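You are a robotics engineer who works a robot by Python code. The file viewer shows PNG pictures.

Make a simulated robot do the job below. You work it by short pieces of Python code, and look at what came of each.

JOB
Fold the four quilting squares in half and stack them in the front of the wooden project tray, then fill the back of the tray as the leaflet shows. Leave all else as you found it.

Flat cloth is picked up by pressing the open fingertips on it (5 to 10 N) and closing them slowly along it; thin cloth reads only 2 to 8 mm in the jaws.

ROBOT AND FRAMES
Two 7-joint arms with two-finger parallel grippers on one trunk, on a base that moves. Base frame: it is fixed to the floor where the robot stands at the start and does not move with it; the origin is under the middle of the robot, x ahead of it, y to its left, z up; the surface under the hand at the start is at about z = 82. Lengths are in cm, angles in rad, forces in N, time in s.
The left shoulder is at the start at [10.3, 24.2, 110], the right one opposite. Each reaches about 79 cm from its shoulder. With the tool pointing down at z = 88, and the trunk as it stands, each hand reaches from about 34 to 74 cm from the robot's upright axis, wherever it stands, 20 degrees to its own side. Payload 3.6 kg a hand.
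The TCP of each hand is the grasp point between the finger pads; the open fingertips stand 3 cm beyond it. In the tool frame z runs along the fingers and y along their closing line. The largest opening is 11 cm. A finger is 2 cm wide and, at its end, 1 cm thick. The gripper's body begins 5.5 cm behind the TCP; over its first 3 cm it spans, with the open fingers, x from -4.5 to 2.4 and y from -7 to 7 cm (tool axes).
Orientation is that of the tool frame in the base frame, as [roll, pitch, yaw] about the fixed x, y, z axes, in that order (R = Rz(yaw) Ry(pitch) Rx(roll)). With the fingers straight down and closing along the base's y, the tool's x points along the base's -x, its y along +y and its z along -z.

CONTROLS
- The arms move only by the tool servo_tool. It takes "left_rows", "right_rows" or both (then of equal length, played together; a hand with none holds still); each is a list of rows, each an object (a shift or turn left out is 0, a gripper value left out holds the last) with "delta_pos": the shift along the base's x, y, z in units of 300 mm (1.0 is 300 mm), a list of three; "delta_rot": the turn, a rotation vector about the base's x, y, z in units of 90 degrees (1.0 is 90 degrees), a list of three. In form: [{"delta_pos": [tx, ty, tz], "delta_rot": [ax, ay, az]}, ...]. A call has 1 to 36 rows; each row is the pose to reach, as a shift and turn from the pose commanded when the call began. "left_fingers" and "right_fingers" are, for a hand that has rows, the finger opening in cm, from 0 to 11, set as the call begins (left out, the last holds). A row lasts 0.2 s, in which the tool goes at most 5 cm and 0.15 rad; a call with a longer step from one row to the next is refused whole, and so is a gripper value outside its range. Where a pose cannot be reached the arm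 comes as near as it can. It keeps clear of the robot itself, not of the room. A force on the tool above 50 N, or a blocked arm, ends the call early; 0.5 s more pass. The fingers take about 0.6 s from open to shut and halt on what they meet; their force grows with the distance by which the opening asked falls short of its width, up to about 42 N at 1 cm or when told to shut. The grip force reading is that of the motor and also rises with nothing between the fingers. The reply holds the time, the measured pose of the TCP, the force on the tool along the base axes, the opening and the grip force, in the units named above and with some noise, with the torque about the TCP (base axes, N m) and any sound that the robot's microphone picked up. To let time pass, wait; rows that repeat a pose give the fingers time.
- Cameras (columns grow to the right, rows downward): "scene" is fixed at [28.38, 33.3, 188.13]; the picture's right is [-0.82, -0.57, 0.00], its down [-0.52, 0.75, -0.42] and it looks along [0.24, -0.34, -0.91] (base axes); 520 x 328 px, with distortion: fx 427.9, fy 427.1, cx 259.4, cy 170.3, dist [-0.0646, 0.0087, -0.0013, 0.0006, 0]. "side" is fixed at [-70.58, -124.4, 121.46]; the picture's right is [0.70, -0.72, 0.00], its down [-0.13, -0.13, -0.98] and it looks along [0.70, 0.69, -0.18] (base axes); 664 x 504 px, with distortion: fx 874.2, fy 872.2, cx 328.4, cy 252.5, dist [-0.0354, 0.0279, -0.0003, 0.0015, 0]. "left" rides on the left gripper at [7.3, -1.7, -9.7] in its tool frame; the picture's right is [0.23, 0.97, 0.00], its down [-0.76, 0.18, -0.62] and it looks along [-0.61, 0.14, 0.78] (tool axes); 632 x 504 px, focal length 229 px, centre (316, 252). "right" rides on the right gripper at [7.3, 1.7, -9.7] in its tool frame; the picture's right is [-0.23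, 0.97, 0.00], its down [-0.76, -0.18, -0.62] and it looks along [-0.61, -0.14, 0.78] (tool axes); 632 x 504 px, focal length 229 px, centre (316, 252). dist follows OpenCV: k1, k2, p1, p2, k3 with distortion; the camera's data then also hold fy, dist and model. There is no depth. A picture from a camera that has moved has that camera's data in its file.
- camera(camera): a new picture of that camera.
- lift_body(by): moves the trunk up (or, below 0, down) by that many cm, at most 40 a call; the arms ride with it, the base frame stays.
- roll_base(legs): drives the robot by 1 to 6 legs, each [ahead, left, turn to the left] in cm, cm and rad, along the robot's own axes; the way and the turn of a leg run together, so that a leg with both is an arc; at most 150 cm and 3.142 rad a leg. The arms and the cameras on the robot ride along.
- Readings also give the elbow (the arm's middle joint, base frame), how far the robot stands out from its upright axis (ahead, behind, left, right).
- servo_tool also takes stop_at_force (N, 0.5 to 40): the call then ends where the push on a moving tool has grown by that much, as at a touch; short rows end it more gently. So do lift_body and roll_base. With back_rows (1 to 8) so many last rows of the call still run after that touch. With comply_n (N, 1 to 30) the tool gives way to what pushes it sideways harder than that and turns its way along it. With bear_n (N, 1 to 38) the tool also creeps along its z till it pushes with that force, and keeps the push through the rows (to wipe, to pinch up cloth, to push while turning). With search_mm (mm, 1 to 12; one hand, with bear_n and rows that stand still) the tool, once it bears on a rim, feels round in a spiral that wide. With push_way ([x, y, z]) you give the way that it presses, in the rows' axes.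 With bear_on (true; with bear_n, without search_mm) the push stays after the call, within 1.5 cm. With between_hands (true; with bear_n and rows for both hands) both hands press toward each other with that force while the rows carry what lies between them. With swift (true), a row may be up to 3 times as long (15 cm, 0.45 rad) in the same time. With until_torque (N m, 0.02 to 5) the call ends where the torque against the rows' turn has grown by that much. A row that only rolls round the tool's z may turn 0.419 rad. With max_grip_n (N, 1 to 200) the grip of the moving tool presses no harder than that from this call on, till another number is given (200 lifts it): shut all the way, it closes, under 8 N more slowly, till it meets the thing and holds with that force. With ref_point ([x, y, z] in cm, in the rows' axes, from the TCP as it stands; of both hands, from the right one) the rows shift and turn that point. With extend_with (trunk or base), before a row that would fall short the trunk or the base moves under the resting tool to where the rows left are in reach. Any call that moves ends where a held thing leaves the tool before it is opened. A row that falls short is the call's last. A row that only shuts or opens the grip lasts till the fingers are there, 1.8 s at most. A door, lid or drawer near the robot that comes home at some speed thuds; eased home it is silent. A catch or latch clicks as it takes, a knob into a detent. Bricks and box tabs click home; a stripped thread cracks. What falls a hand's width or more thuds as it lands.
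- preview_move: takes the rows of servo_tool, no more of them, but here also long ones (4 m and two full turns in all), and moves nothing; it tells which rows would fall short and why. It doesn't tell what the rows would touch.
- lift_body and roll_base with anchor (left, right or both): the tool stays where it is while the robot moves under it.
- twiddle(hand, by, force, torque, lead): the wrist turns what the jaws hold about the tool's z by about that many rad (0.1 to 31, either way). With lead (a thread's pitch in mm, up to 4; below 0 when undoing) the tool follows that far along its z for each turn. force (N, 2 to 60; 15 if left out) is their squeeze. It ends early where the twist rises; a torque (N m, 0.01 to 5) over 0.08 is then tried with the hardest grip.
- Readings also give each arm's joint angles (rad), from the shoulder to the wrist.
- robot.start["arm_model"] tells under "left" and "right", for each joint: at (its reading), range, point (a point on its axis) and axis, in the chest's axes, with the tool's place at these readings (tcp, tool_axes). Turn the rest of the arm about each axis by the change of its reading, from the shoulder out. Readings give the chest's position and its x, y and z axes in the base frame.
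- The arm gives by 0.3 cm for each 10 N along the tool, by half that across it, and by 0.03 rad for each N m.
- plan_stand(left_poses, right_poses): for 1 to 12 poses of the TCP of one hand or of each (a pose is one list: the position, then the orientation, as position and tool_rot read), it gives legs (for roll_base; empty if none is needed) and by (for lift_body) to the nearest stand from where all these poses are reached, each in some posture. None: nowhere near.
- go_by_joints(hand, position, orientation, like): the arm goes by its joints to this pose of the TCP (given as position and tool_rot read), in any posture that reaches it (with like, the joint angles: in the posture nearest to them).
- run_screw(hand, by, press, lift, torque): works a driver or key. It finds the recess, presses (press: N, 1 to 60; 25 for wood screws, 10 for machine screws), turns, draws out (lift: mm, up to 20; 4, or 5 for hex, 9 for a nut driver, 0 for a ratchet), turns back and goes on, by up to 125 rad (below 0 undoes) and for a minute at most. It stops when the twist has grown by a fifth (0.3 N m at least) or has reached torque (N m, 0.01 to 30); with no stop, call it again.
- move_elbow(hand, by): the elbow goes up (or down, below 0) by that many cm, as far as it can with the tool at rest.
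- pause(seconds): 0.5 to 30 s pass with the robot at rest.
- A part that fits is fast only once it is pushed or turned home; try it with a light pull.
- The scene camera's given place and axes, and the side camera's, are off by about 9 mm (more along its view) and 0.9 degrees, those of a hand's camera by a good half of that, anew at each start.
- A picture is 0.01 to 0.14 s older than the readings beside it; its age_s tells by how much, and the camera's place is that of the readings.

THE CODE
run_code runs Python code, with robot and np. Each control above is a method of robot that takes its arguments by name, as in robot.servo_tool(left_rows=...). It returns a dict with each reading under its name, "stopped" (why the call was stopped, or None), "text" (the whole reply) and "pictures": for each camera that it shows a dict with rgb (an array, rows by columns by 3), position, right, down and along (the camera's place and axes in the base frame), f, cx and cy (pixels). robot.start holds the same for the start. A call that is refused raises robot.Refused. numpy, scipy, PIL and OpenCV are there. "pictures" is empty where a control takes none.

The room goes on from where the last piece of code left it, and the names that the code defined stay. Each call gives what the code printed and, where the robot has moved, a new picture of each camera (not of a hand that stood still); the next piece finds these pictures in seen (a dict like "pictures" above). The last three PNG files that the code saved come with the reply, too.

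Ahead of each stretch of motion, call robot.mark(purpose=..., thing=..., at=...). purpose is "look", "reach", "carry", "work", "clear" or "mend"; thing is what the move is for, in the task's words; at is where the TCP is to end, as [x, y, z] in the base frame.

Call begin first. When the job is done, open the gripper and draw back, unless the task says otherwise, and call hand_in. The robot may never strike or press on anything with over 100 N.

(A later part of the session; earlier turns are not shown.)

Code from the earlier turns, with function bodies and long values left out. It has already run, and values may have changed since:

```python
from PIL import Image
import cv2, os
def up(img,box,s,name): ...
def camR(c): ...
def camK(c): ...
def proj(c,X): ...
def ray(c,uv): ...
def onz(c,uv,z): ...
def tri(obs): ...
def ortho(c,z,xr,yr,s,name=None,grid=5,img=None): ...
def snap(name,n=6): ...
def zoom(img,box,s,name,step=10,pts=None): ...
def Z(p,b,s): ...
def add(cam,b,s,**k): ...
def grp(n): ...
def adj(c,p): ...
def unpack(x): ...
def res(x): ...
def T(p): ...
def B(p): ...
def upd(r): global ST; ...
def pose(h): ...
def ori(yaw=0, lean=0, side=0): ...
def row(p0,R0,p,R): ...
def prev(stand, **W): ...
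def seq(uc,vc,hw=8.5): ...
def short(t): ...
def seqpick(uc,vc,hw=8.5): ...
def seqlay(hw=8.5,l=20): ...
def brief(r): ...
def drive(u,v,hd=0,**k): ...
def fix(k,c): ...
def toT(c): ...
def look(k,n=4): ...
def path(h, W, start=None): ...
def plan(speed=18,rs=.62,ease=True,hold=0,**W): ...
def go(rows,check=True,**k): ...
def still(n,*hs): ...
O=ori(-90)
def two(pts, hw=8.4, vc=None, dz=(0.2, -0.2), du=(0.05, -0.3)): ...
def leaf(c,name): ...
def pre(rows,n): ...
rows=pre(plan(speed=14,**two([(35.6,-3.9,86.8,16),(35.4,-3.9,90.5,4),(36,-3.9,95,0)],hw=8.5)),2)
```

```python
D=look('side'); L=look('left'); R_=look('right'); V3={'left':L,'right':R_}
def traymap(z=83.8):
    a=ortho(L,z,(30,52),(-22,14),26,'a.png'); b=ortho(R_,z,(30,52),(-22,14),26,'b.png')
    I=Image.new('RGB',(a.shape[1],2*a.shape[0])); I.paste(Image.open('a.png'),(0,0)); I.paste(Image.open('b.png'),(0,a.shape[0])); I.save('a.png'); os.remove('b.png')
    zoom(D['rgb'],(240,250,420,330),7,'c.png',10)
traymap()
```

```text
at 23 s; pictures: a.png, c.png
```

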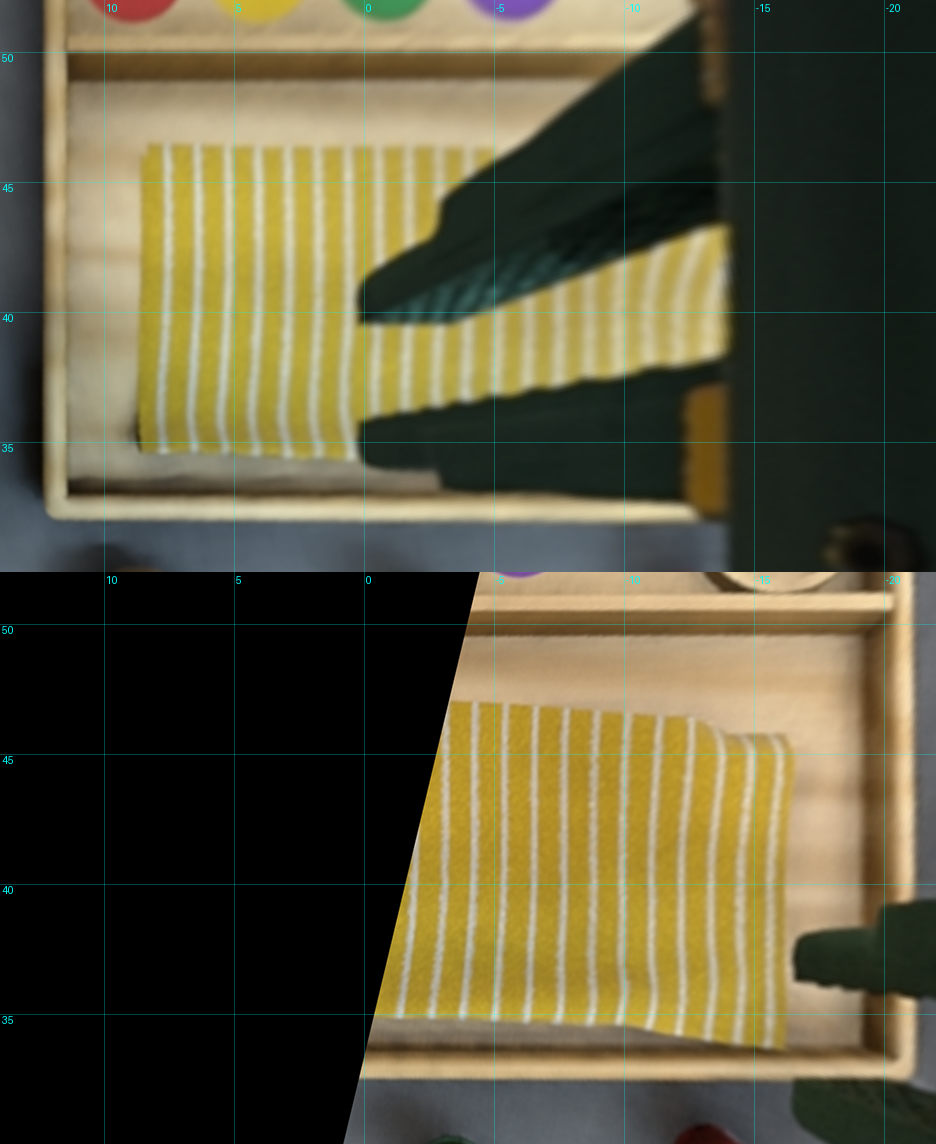

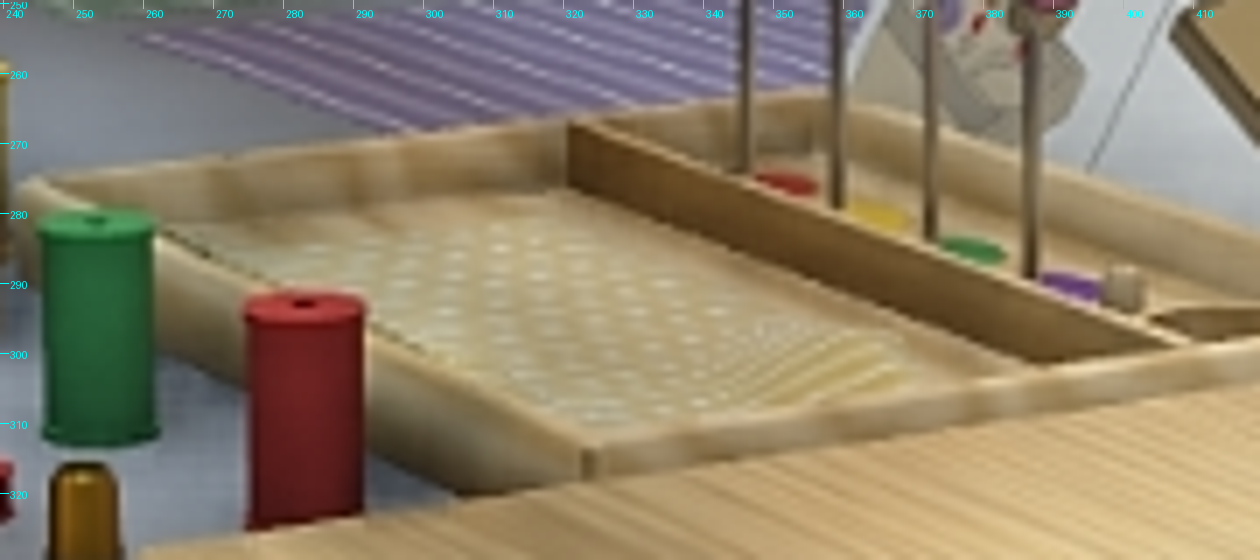

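```python
robot.mark(purpose='reach',thing='red quilting square',at=B([34.15,69,85.2]).tolist())
OR=ori(-88.8)
print(prev((-8,43,0),left=[((34.15,68.9,85),OR),((34.15,68.9,104),OR)],right=[((34.4,50.4,85),OR),((34.4,50.4,104),OR)]))
r=drive(-8,43)
rows=plan(speed=20,left=[((34.4,64,95),OR),((34.15,68.9,90),OR),((34.15,68.9,85.8),OR)],right=[((34.6,45.8,95),OR),((34.35,50.4,90),OR),((34.35,50.4,85.5),OR)])
r=go(rows,left_fingers=4.0,right_fingers=4.0)
```

```text
every row is in reach
t=25.6 stop=None
 left: T[35.16 33.25 98.16] F[-0.03  0.1   0.1 ] w=1.78 g=0.0 el[ 32.99  62.03 113.6 ] q=[1.908, -0.068, -1.452, 1.522, 2.37, -2.075, 0.733]
 right: T[34.68 16.23 97.86] F[ 0.06 -0.19  0.5 ] w=1.78 g=0.1 el[ 19.11  -7.84 111.61] q=[1.866, 1.096, -1.398, 2.18, -2.168, 2.152, -1.223]
 base T[-8.28 42.67] 0.31 chest z 110.48 
 []
t=28.5 stop=None
 left: T[34.07 68.91 85.75] F[-0.07 -0.12 -0.1 ] w=3.98 g=0.0 el[ 18.33  93.18 104.39] q=[1.426, 1.084, -1.319, 2.21, 2.019, -1.962, 0.187]
 right: T[34.3  50.37 85.44] F[-0.11 -0.34  0.7 ] w=3.98 g=0.0 el[ 32.85  21.48 103.81] q=[1.599, 0.002, -1.538, 1.632, -2.429, 1.979, -0.613]
 base T[-8.28 42.68] 0.31 chest z 110.47 
 ["left joints allow a turn about the tool's z of: [3.665, -2.793]", "right joints allow a turn about the tool's z of: [3.84, -2.618]"]
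at 29 s; pictures: scene, right, left, side
```

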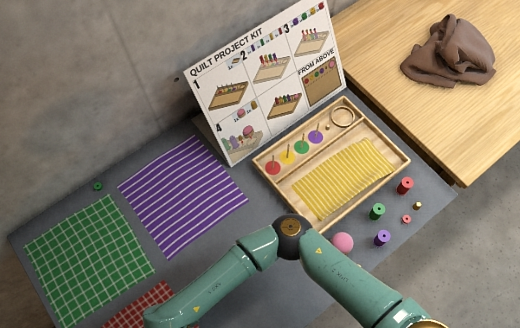

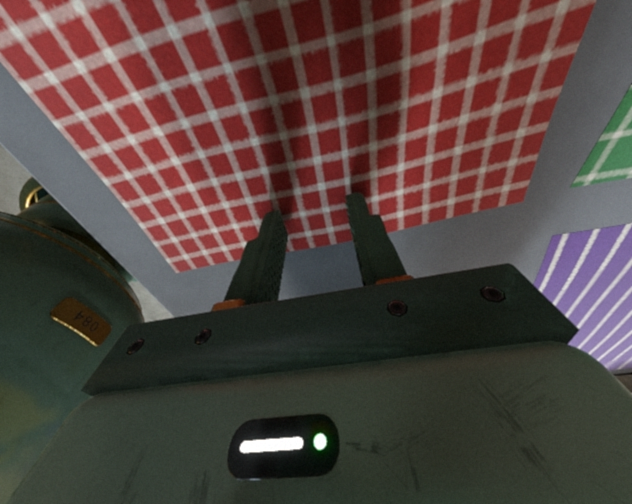

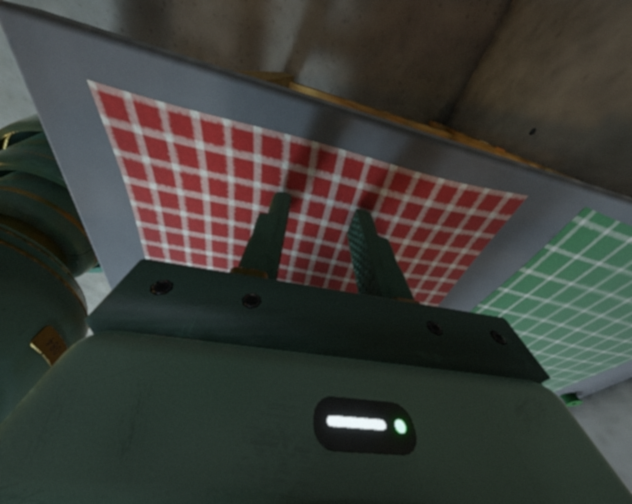

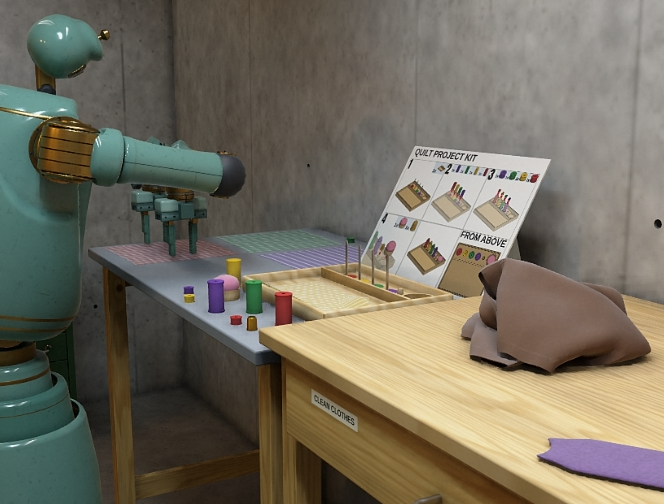

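```python
L=look('left'); R_=look('right')
a=onz(L,[(86,79),(527,197)],82.2); b=onz(R_,[(176,273),(524,201)],81.9); print(a,b)
el=a[:,0].mean()-(T(pose('left')[0])[0]-0.08); er=b[:,0].mean()-(T(pose('right')[0])[0]+0.35); print(el,er)
def pinch(name):
    robot.mark(purpose='work',thing=name+' quilting square: pinch up its middle line',at=(pose('left')[0]-[0,0,.6]).tolist())
    go(still(4,'left','right'),check=False,bear_n=7)
    return go(still(6,'left','right'),check=False,bear_n=7,left_fingers=0,right_fingers=0,max_grip_n=25)
if max(abs(el),abs(er))<0.35:
    r=pinch('red')
```

```text
[[21.49 72.84 82.2 ]
 [46.35 73.29 82.2 ]] [[22.45 47.6  81.9 ]
 [47.99 48.36 81.9 ]]
-0.07207857149893471 0.566617764983512
at 29 s; pictures: none, as the robot has not moved
```

```python
def pinch(name,dl=0,dr=0):
    robot.mark(purpose='work',thing=name+' quilting square: pinch up its middle line',at=(pose('left')[0]-[0,0,.6]).tolist())
    rows={'left_rows':[{'delta_pos':(B([dl,0,0])/30).tolist()}]*5,'right_rows':[{'delta_pos':(B([dr,0,0])/30).tolist()}]*5}
    r=go(rows,check=False,bear_n=7)
    if min(r['left_contact_force'][2],r['right_contact_force'][2])<4: r=go(still(2,'left','right'),check=False,bear_n=7)
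    return go(still(6,'left','right'),check=False,bear_n=7,left_fingers=0,right_fingers=0,max_grip_n=25)
r=pinch('red',0,0.35)
```

```text
t=29.9 stop=None
 left: T[34.14 68.88 85.19] F[2.54 0.94 7.9 ] w=3.98 g=0.0 el[ 18.23  93.14 104.12] q=[1.407, 1.08, -1.319, 2.201, 1.993, -1.946, 0.175]
 right: T[34.66 50.35 84.78] F[-0.6 -0.8  7.8] w=3.98 g=0.5 el[ 32.85  21.5  103.41] q=[1.587, 0.002, -1.545, 1.611, -2.428, 1.962, -0.623]
 base T[-8.28 42.68] 0.31 chest z 110.48 
 ["left joints allow a turn about the tool's z of: [3.665, -2.793]", "right joints allow a turn about the tool's z of: [3.84, -2.618]"]
t=32.7 stop=None
 left: T[34.12 68.82 85.18] F[-0.7   0.63  6.4 ] w=0.18 g=25.1 el[ 18.35  93.08 104.1 ] q=[1.408, 1.077, -1.323, 2.199, 1.998, -1.951, 0.178]
 right: T[34.66 50.37 84.78] F[-0.4  -0.43  6.7 ] w=0.18 g=25.2 el[ 32.74  21.48 103.39] q=[1.587, 0.002, -1.543, 1.609, -2.426, 1.96, -0.625]
 base T[-8.28 42.68] 0.31 chest z 110.47 
 ["left joints allow a turn about the tool's z of: [3.665, -2.793]", "right joints allow a turn about the tool's z of: [3.84, -2.618]"]
at 33 s; pictures: scene, right, left, side
```

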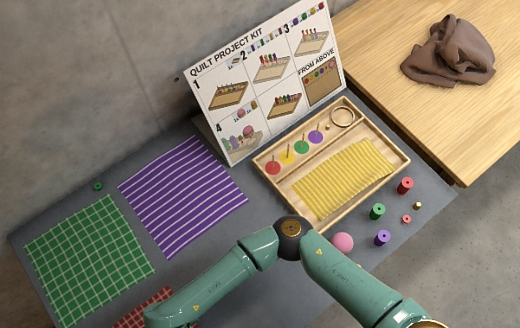

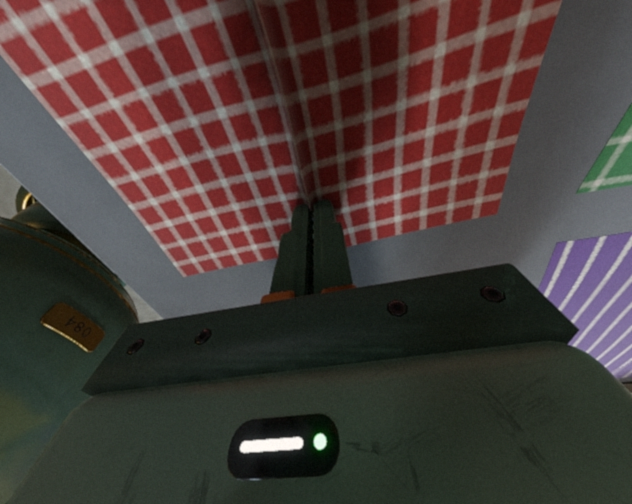

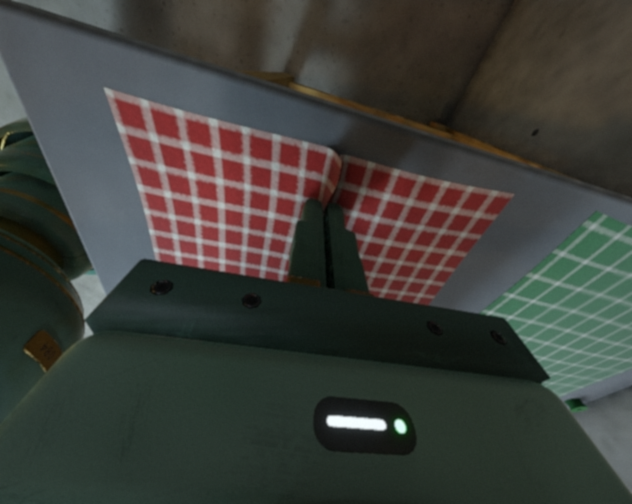

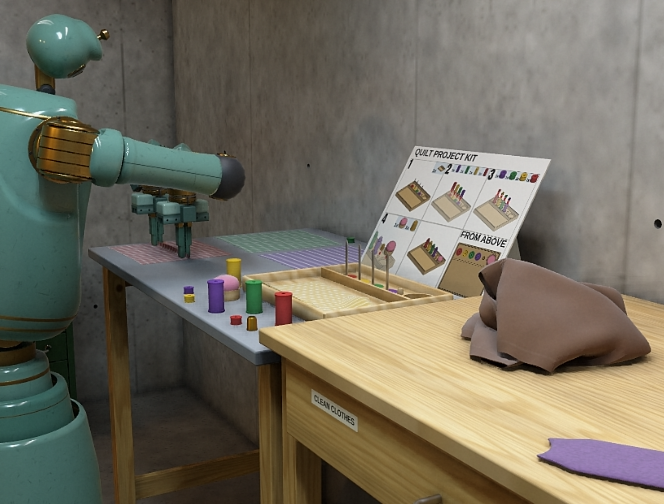

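```python
robot.mark(purpose='work',thing='red quilting square: fold in half by lifting its middle',at=B([37,68.8,104.5]).tolist())
rows=plan(speed=13,left=[((34.15,68.8,97),OR),((37,68.76,104.7),O)],right=[((34.6,50.4,96.6),OR),((36.7,50.42,104.3),O)])
r=go(rows)
if min(r['left_grip_width'],r['right_grip_width'])>0.1:
    robot.mark(purpose='carry',thing='folded red square to the front of the tray',at=B([47.3,5.3,98.8]).tolist())
    r=drive(-8.3,13)
    rows=plan(speed=16,**two([(42,16,101.9,0),(46,0,101,0),(47.1,-3.9,98.2,0),(47.3,-3.9,95.9,0)],hw=9.17))
    r=go(rows)
```

```text
t=35.2 stop=None
 left: T[ 37.01  68.86 104.36] F[-0.19 -0.06 -0.3 ] w=0.18 g=25.3 el[ 21.08  91.47 114.6 ] q=[2.004, 0.991, -1.368, 2.007, 2.714, -2.354, 0.375]
 right: T[ 36.74  50.43 104.12] F[-0.26 -0.18  0.4 ] w=0.18 g=25.4 el[ 32.68  22.49 116.8 ] q=[2.0, -0.033, -1.375, 1.457, -2.185, 2.225, -0.841]
 base T[-8.28 42.68] 0.31 chest z 110.57 
 ["left joints allow a turn about the tool's z of: [3.491, -3.316]", "right joints allow a turn about the tool's z of: [4.189, -2.269]"]
t=37.8 stop=None
 left: T[ 37.18  39.32 104.37] F[-0.12  0.07 -0.3 ] w=0.18 g=25.8 el[ 21.6   62.16 114.61] q=[2.004, 0.99, -1.368, 2.005, 2.712, -2.354, 0.375]
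 right: T[ 36.62  20.95 104.1 ] F[-0.43 -0.33  0.6 ] w=0.18 g=26.0 el[ 32.17  -6.98 116.79] q=[1.998, -0.033, -1.375, 1.459, -2.187, 2.224, -0.84]
 base T[-7.79 14.19] -0.78 chest z 110.57 
 []
t=41.3 stop=None
 left: T[47.3   5.14 99.11] F[-0.22  0.04 -0.1 ] w=0.18 g=25.6 el[ 32.33  29.46 113.4 ] q=[1.901, -0.166, -1.419, 0.941, 2.32, -2.162, 0.309]
 right: T[ 47.02 -13.15  98.74] F[-0.15 -0.56  0.3 ] w=0.18 g=25.9 el[ 24.8  -31.39 113.8 ] q=[1.962, 0.812, -1.553, 1.607, -2.175, 2.1, -1.492]
 base T[-7.78 14.18] -0.78 chest z 110.46 
 ["left joints allow a turn about the tool's z of: [3.665, -3.142]", "right joints allow a turn about the tool's z of: [4.887, -1.571]"]
at 41 s; pictures: scene, right, left, side
```

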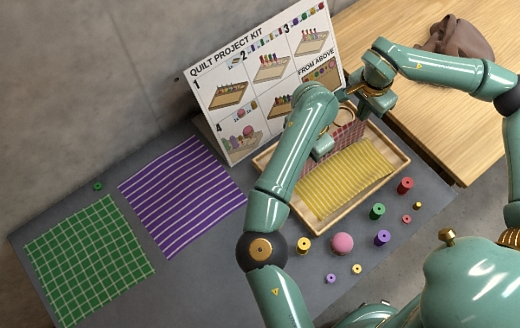

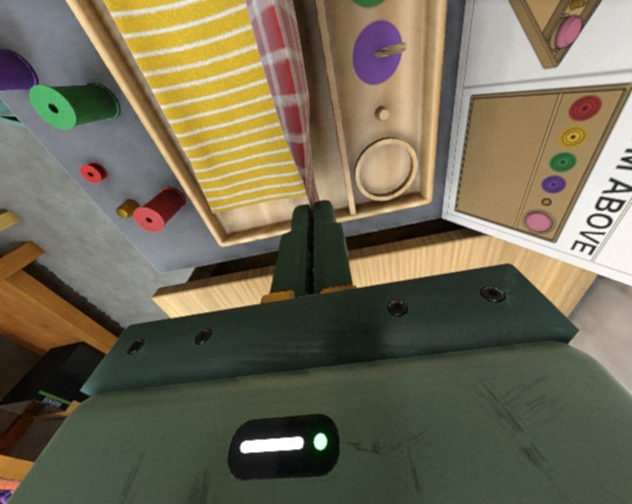

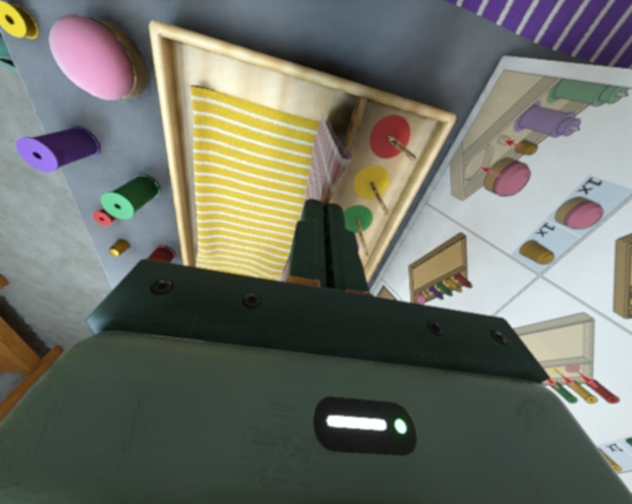

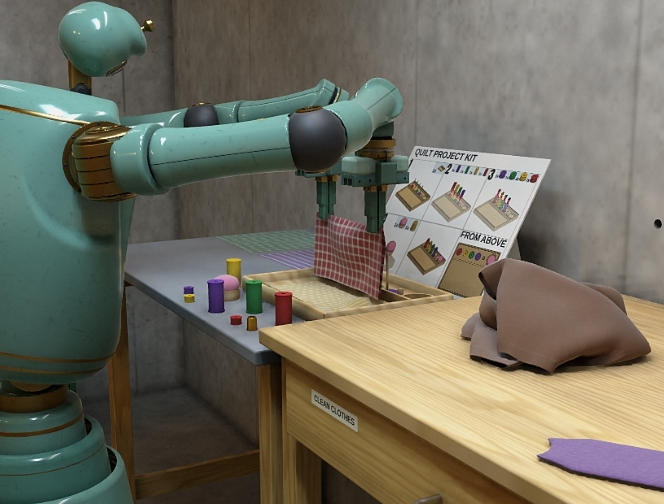

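```python
D=look('side'); L=look('left'); R_=look('right'); V4={'left':L,'right':R_}
pts=[[47.2,v,z] for v in(-16.5,8.7) for z in (95.9,84.3,83.3)]
zoom(D['rgb'],(295,200,415,320),8,'a.png',10,proj(D,np.array(pts)))
zoom(L['rgb'],(260,80,400,290),5,'b.png',10,proj(L,np.array(pts)))
```

```text
at 42 s; pictures: a.png, b.png
```

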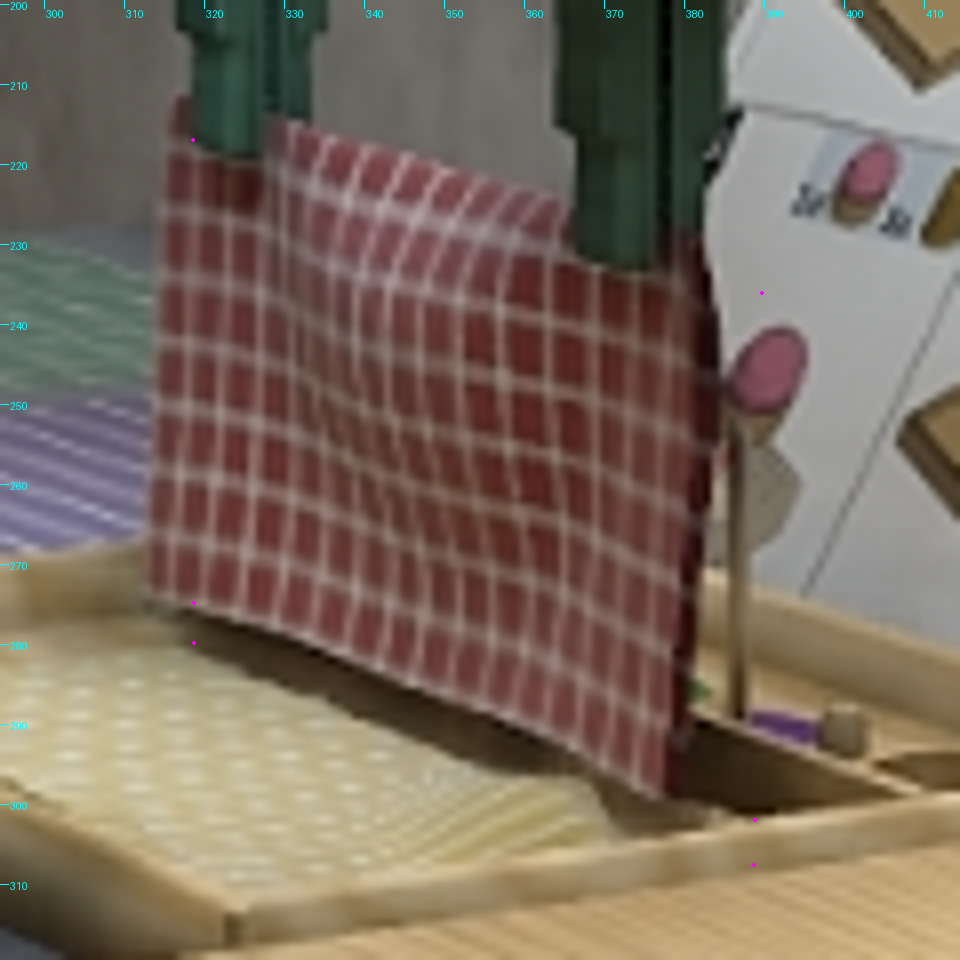

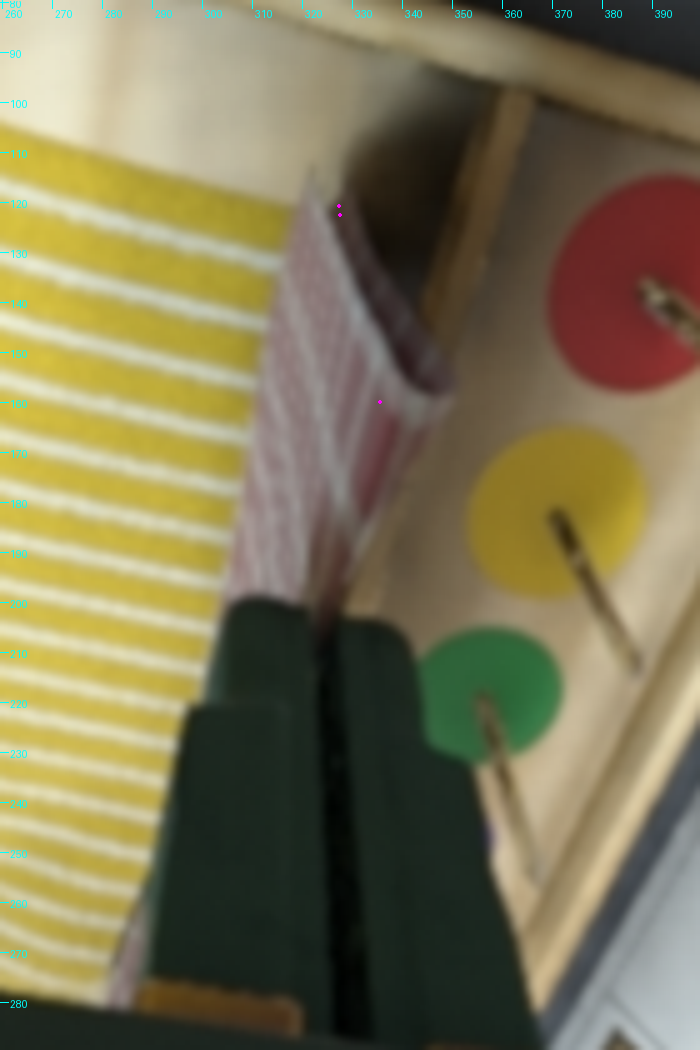

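```python
def lay(du,dz,hw,vc=-3.9,dzend=None):
    dzend=dz if dzend is None else dzend
    return plan(speed=9,**two([(46.9+du,vc,94.3+dz,0),(45.2+du,vc,93.2+dz,5),(42.2+du,vc,91.0+dz,13),(38.9+du,vc,88.1+(dz+dzend)/2,21),(36.1+du,vc,85.0+dzend,25)],hw=hw))
def clear(du,dz,hw,vc=-3.9,end=(36,95)):
    return pre(plan(speed=14,**two([(35.6+du,vc,86.8+dz,17),(35.4+du,vc,90.5+dz,5),(end[0],vc,end[1],0)],hw=hw)),2)
r=go(lay(0.35,0.3,9.2,dzend=0.7))
```

```text
t=44.4 stop=None
 left: T[35.26  5.35 88.6 ] F[ 0.22 -0.04  0.  ] w=0.18 g=25.7 el[ 33.37  33.48 109.19] q=[1.785, -0.033, -1.691, 1.836, 1.747, -1.948, 0.969]
 right: T[ 34.79 -13.11  88.21] F[-0.27 -0.49  0.7 ] w=0.18 g=25.7 el[ 14.23 -39.09 107.43] q=[1.581, 1.234, -1.527, 2.461, -2.651, 1.653, -0.803]
 base T[-7.79 14.19] -0.78 chest z 110.55 
 ["left joints allow a turn about the tool's z of: [4.014, -2.094]", "right joints allow a turn about the tool's z of: [4.014, -2.618]"]
at 45 s; pictures: scene, right, left, side
```

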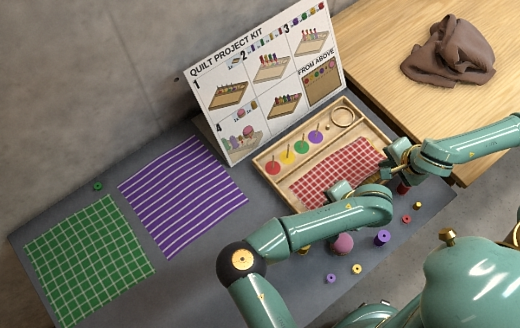

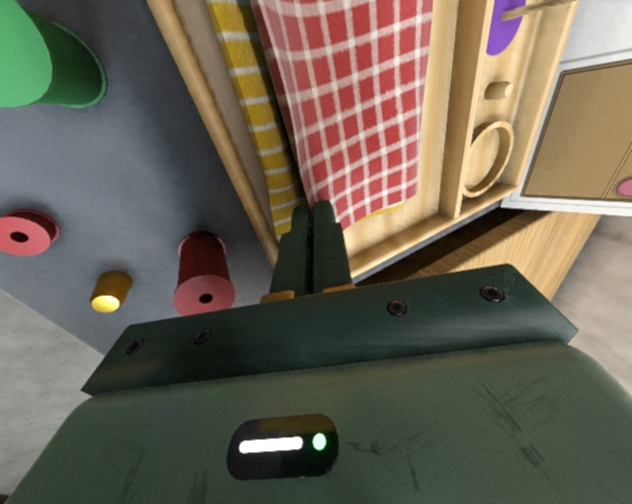

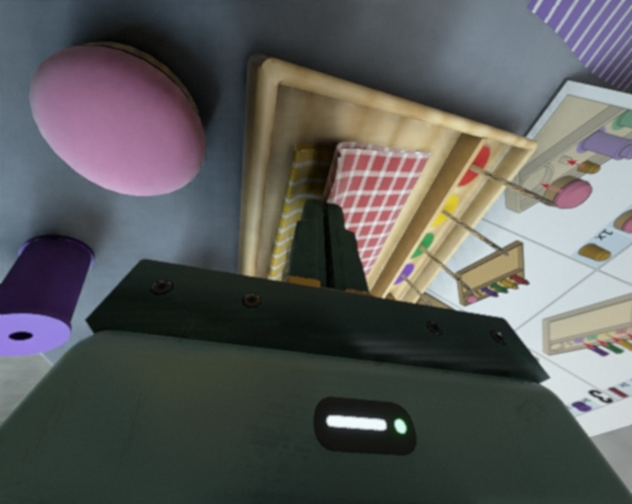

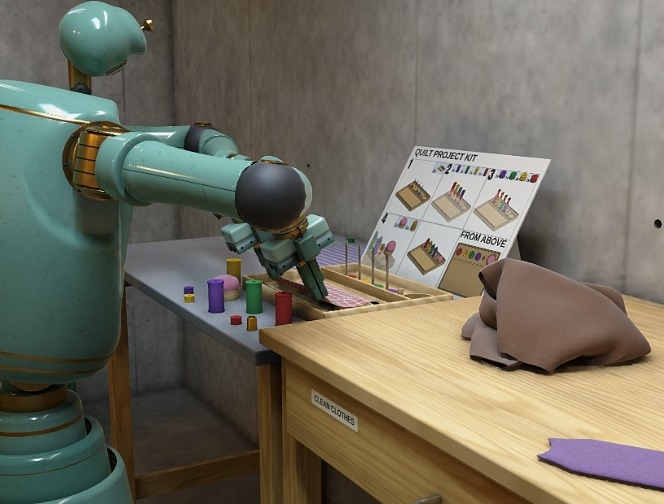

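```python
robot.mark(purpose='clear',thing='folded red square',at=B([37,5.3,99]).tolist())
r=go(clear(0.35,0.7,9.2,end=(37,96)),left_fingers=1.8,right_fingers=1.8)
D=look('side'); L=look('left'); R_=look('right'); traymap(84.1)
```

```text
t=47.0 stop=None
 left: T[37.11  5.31 99.25] F[0.04 0.22 0.  ] w=1.78 g=0.1 el[ 33.03  33.91 114.79] q=[1.944, -0.023, -1.468, 1.487, 2.398, -2.063, 0.66]
 right: T[ 36.78 -13.08  98.76] F[-0.43 -0.33  0.5 ] w=1.78 g=0.1 el[ 19.7  -36.07 112.7 ] q=[1.927, 1.035, -1.457, 2.072, -2.159, 2.143, -1.271]
 base T[-7.79 14.19] -0.78 chest z 110.52 
 ["left joints allow a turn about the tool's z of: [4.189, -2.967]", "right joints allow a turn about the tool's z of: [4.712, -1.745]"]
at 47 s; pictures: scene, right, left, side, a.png, c.png
```

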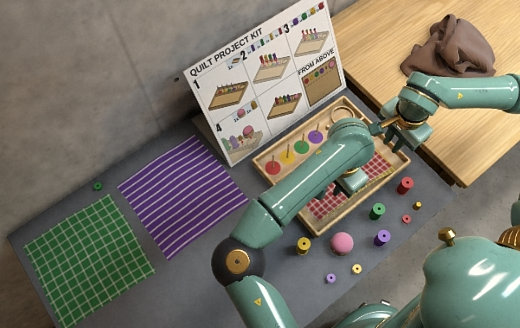

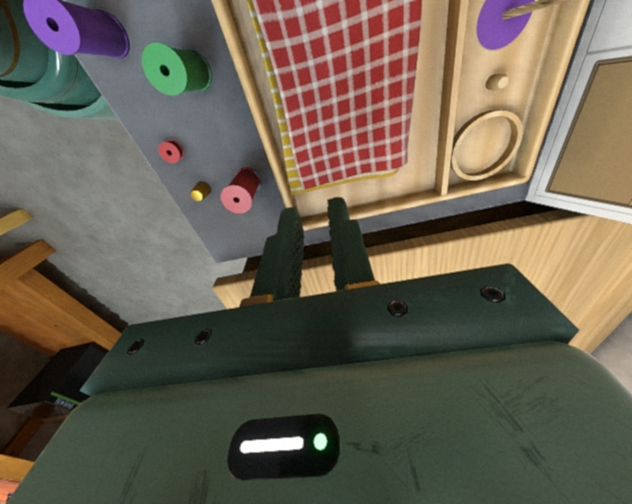

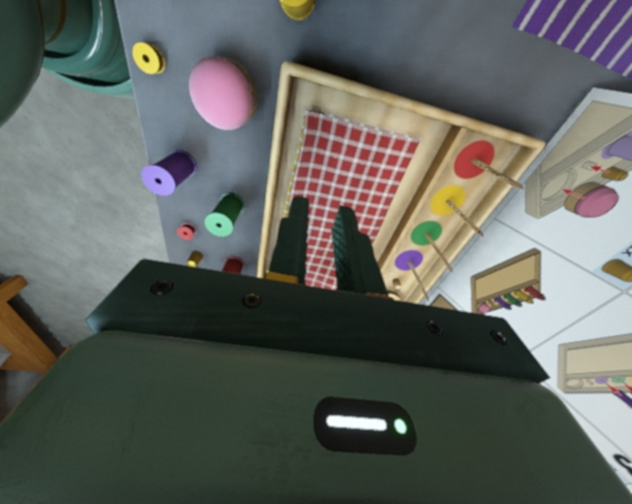

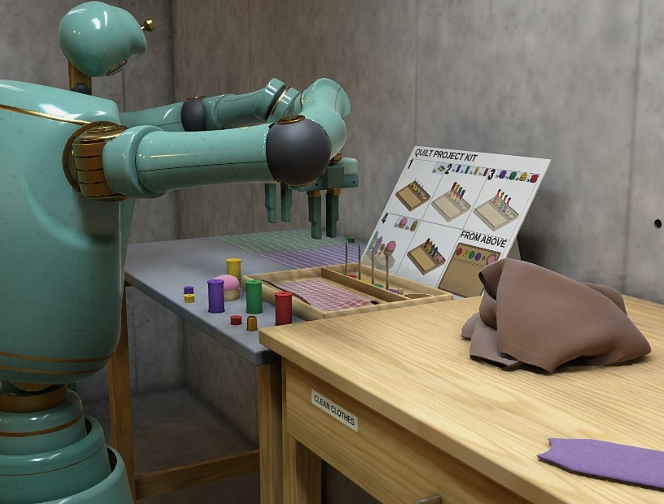

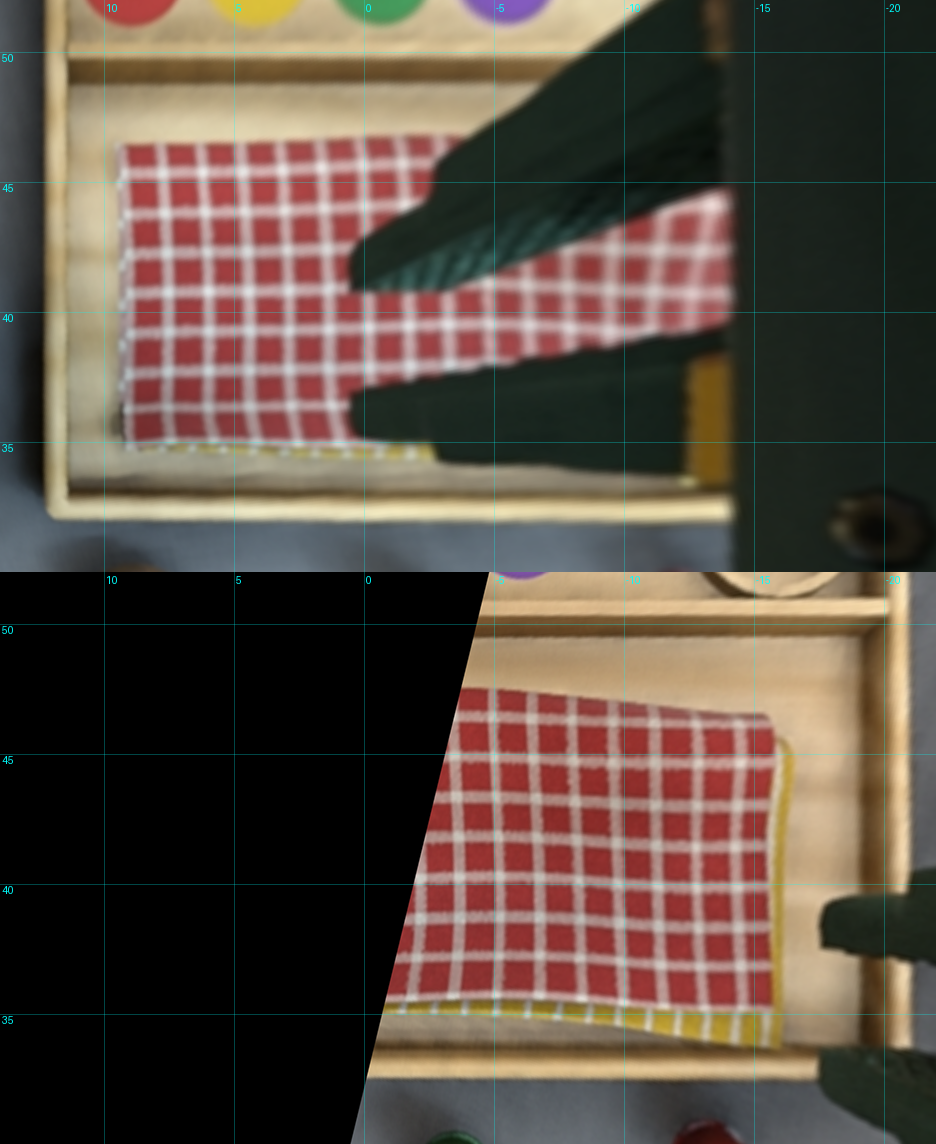

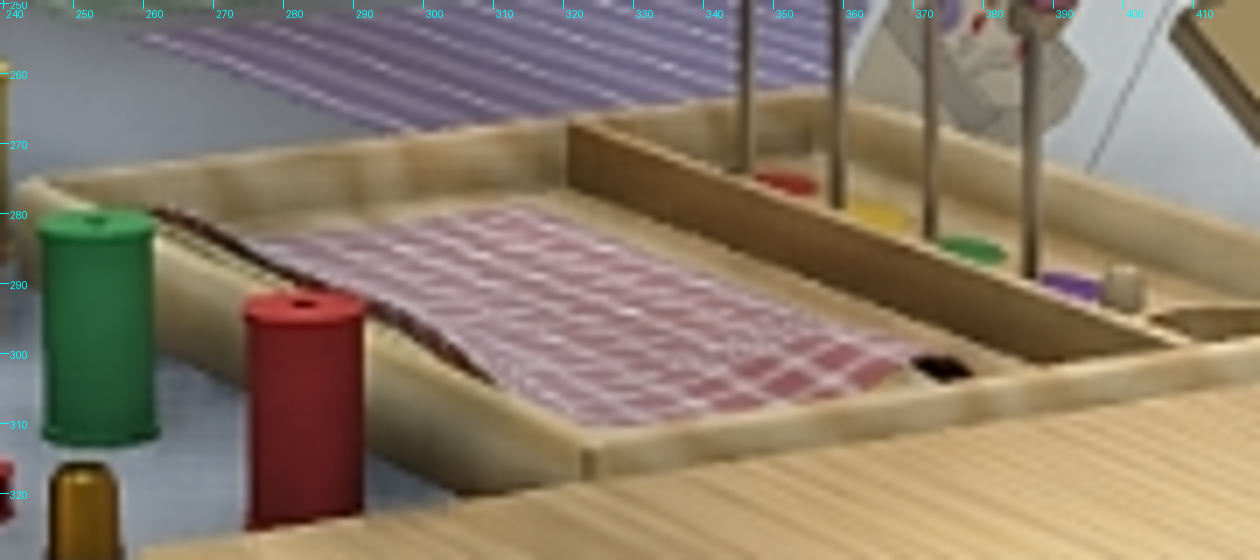

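```python
robot.mark(purpose='reach',thing='purple quilting square',at=B([62.65,40.8,85.2]).tolist())
OP=ori(-89.5)
t=prev((-2,29,0),left=[((62.65,40.8,95),OP),((62.65,40.8,85),OP),((62.65,40.8,97),OP),((52,40.8,104.7),OP)],right=[((62.8,22.4,95),OP),((62.8,22.4,85),OP),((62.8,22.4,97),OP),((52,22.4,104.3),OP)]); print(t)
if 'every row' in t:
    r=drive(-2,29)
    rows=plan(speed=20,left=[((58,39,96),OP),((62.65,40.8,90.5),OP),((62.65,40.8,85.9),OP)],right=[((58,20.8,96),OP),((62.8,22.4,90.5),OP),((62.8,22.4,85.7),OP)])
    r=go(rows,left_fingers=4.0,right_fingers=4.0,)
```

```text
every row is in reach
t=48.8 stop=None
 left: T[42.86 20.72 99.23] F[-0.15  0.16  0.1 ] w=1.78 g=0.0 el[ 38.44  49.19 114.79] q=[1.944, -0.023, -1.47, 1.489, 2.396, -2.063, 0.66]
 right: T[42.82  2.36 98.79] F[-0.41 -0.01  0.4 ] w=1.78 g=0.1 el[ 26.26 -20.87 112.78] q=[1.932, 1.03, -1.463, 2.066, -2.161, 2.152, -1.274]
 base T[-2.65 28.63] 0.08 chest z 110.53 
 []
t=51.6 stop=None
 left: T[62.65 40.77 85.82] F[-0.25  0.14  0.  ] w=3.98 g=0.0 el[ 38.16  56.3  104.3 ] q=[1.59, 0.202, -1.292, 0.911, 1.913, -1.988, -0.243]
 right: T[62.82 22.35 85.68] F[-0.33 -0.3   0.8 ] w=3.98 g=0.1 el[ 38.96   5.98 107.11] q=[1.709, 0.044, -1.576, 0.738, -2.19, 1.803, -1.443]
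 base T[-2.64 28.63] 0.08 chest z 110.53 
 ["left joints allow a turn about the tool's z of: [2.793, -3.316]", "right joints allow a turn about the tool's z of: [4.538, -1.571]"]
at 52 s; pictures: scene, right, left, side
```

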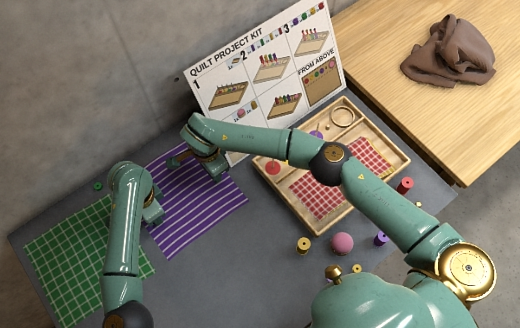

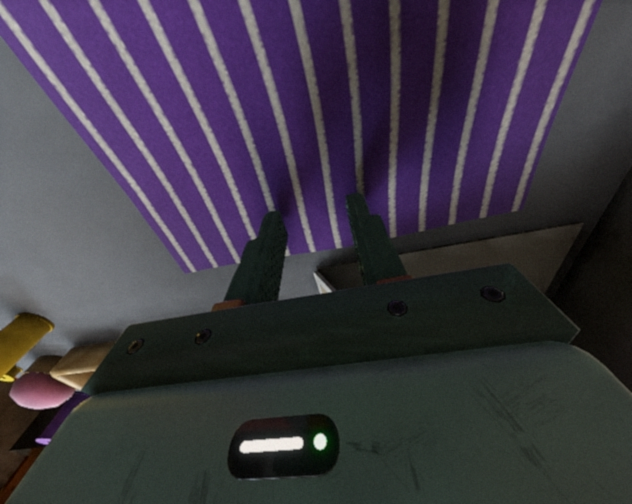

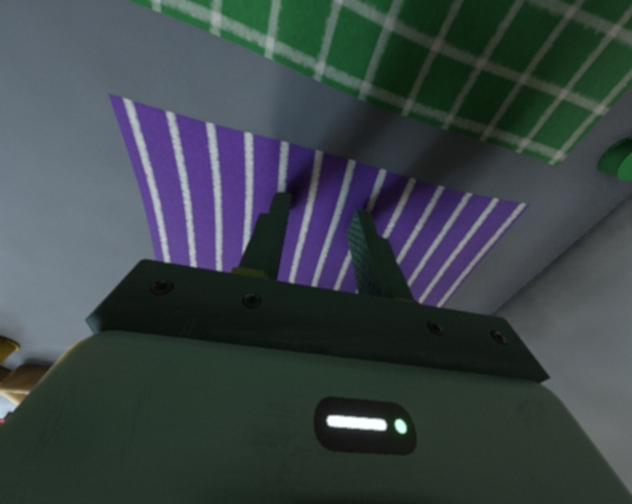

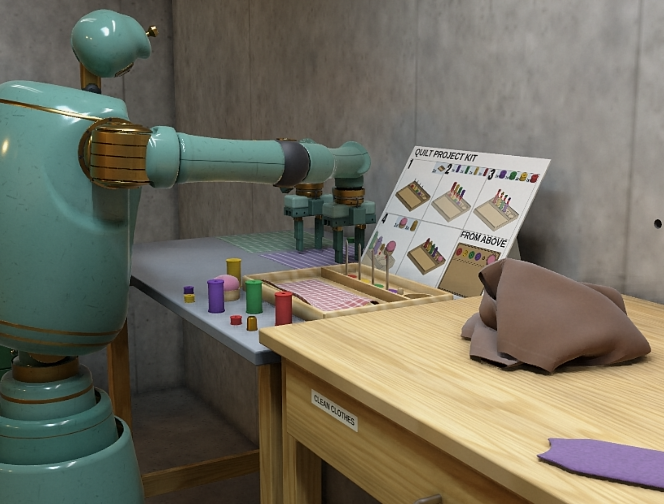

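```python
L=look('left'); R_=look('right')
a=onz(L,[(107,94),(528,203)],82.2); b=onz(R_,[(187,273),(521,210)],81.9); print(a,b)
el=a[:,0].mean()-(T(pose('left')[0])[0]-0.08); er=b[:,0].mean()-(T(pose('right')[0])[0]+0.35); print(el,er)
if max(abs(el),abs(er))<0.8:
    r=pinch('purple',el*0.7,er*0.7)
```

```text
[[50.85 44.46 82.2 ]
 [75.41 44.67 82.2 ]] [[51.53 19.23 81.9 ]
 [76.64 19.44 81.9 ]]
0.5630883872674488 0.909304179106023
at 52 s; pictures: none, as the robot has not moved
```

```python
r=pinch('purple',0.5,0.75)
```

```text
t=53.0 stop=None
 left: T[63.12 40.76 85.1 ] F[1.02 0.08 6.6 ] w=3.98 g=0.1 el[ 38.25  55.61 104.01] q=[1.581, 0.18, -1.285, 0.855, 1.885, -1.96, -0.29]
 right: T[63.5  22.32 84.69] F[-1.  -0.5  4.4] w=3.99 g=0.4 el[ 38.7    7.57 106.61] q=[1.691, -0.007, -1.578, 0.625, -2.182, 1.778, -1.494]
 base T[-2.64 28.63] 0.08 chest z 110.53 
 ["left joints allow a turn about the tool's z of: [2.618, -3.316]", "right joints allow a turn about the tool's z of: [4.538, -1.571]"]
t=55.8 stop=None
 left: T[63.13 40.71 85.1 ] F[ 1.68 -0.04  8.1 ] w=0.2 g=25.5 el[ 38.19  55.48 104.  ] q=[1.58, 0.178, -1.283, 0.852, 1.881, -1.958, -0.288]
 right: T[63.48 22.43 84.68] F[-2.38 -0.06  7.1 ] w=0.18 g=25.3 el[ 38.75   7.8  106.58] q=[1.691, -0.014, -1.581, 0.611, -2.178, 1.78, -1.501]
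 base T[-2.64 28.63] 0.08 chest z 110.52 
 ["left joints allow a turn about the tool's z of: [2.618, -3.316]", "right joints allow a turn about the tool's z of: [4.538, -1.571]"]
at 56 s; pictures: scene, right, left, side
```

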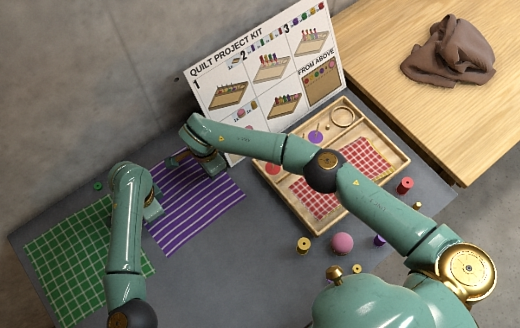

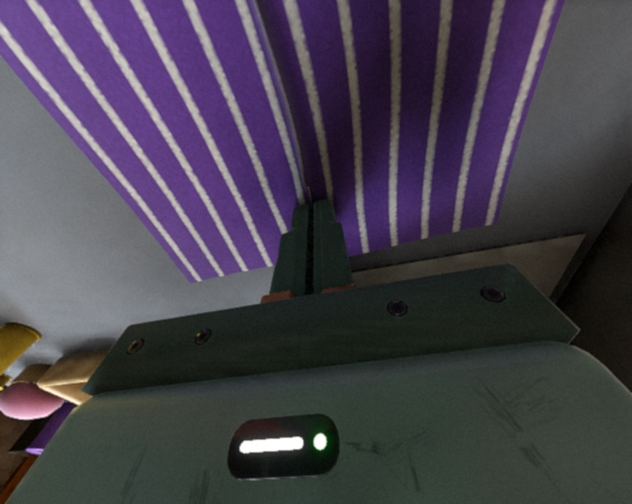

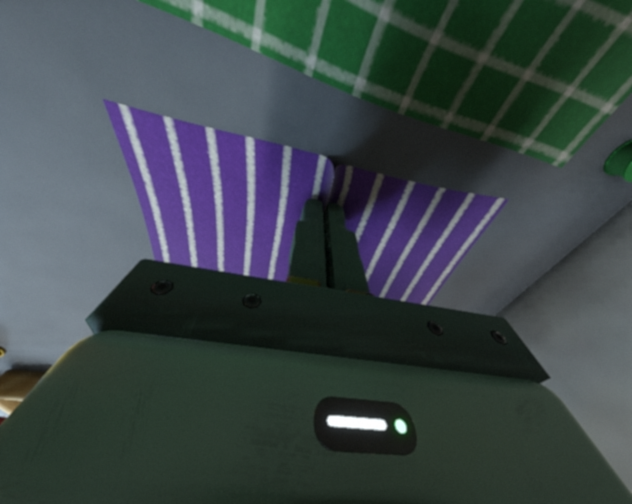

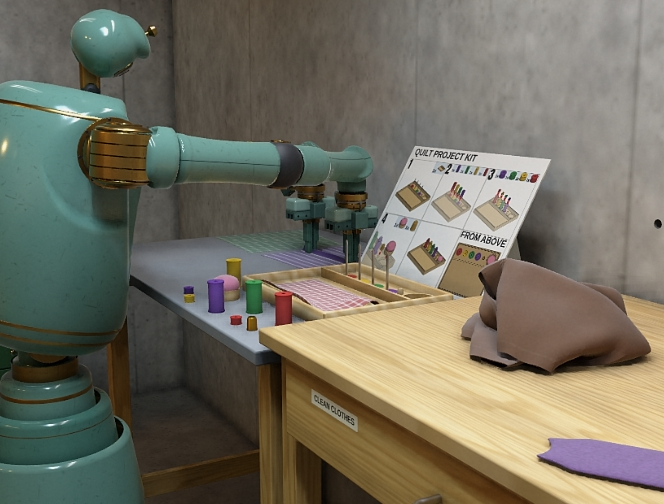

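```python
robot.mark(purpose='work',thing='purple quilting square: fold in half by lifting its middle',at=B([48,40.7,105]).tolist())
rows=plan(speed=14,left=[((62.4,40.7,96),OP),((57,40.68,102.5),OP),((48,40.66,105),O)],right=[((62.7,22.44,95.6),OP),((57.1,22.46,102.1),OP),((47.8,22.48,104.6),O)])
r=go(rows)
if r and min(r['left_grip_width'],r['right_grip_width'])>0.1:
    robot.mark(purpose='carry',thing='folded purple square to the front of the tray',at=B([47.4,5,99.3]).tolist())
    r=drive(-8.5,13)
    rows=plan(speed=16,**two([(45.5,2,101.6,0),(47.1,-3.8,99,0),(47.4,-4.1,96.3,0)],hw=9.1))
    r=go(rows)
    D=look('side'); L=look('left'); R_=look('right'); V5={'left':L,'right':R_}
    pts=[[47.2,v,z] for v in(-16.5,8.7) for z in (96.3,84.3,83.3)]
    zoom(D['rgb'],(295,200,415,320),7,'a.png',10,proj(D,np.array(pts)))
```

```text
t=58.9 stop=None
 left: T[ 48.04  40.71 104.57] F[-0.2 -1.1 -0.4] w=0.2 g=25.2 el[ 35.36  65.7  116.49] q=[2.016, 0.518, -1.421, 1.684, 2.611, -2.264, 0.45]
 right: T[ 47.88  22.42 104.32] F[0.04 0.95 0.8 ] w=0.18 g=25.2 el[ 37.11  -3.93 117.39] q=[2.039, 0.361, -1.457, 1.609, -2.107, 2.182, -1.051]
 base T[-2.64 28.63] 0.08 chest z 110.51 
 ["left joints allow a turn about the tool's z of: [3.84, -3.316]", "right joints allow a turn about the tool's z of: [4.538, -1.92]"]
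t=60.9 stop=None
 left: T[ 42.1   25.14 104.57] F[-0.33 -1.03  0.2 ] w=0.2 g=25.2 el[ 29.42  50.16 116.5 ] q=[2.016, 0.518, -1.422, 1.686, 2.613, -2.264, 0.45]
 right: T[ 42.04   6.88 104.33] F[-0.36  0.52  0.4 ] w=0.18 g=25.5 el[ 31.27 -19.42 117.49] q=[2.039, 0.361, -1.457, 1.609, -2.107, 2.182, -1.051]
 base T[-8.53 12.29] 0.13 chest z 110.51 
 []
t=63.6 stop=None
 left: T[47.49  4.99 99.51] F[-0.05 -0.54 -0.1 ] w=0.2 g=25.8 el[ 31.66  28.85 114.01] q=[1.922, -0.178, -1.442, 0.906, 2.34, -2.145, 0.264]
 right: T[ 47.07 -13.23  99.08] F[-0.12  0.07  0.4 ] w=0.18 g=25.4 el[ 25.07 -31.92 114.9 ] q=[2.018, 0.817, -1.623, 1.614, -2.11, 2.051, -1.456]
 base T[-8.53 12.29] 0.13 chest z 110.51 
 ["left joints allow a turn about the tool's z of: [3.665, -3.142]", "right joints allow a turn about the tool's z of: [4.887, -1.571]"]
at 64 s; pictures: scene, right, left, side, a.png
```

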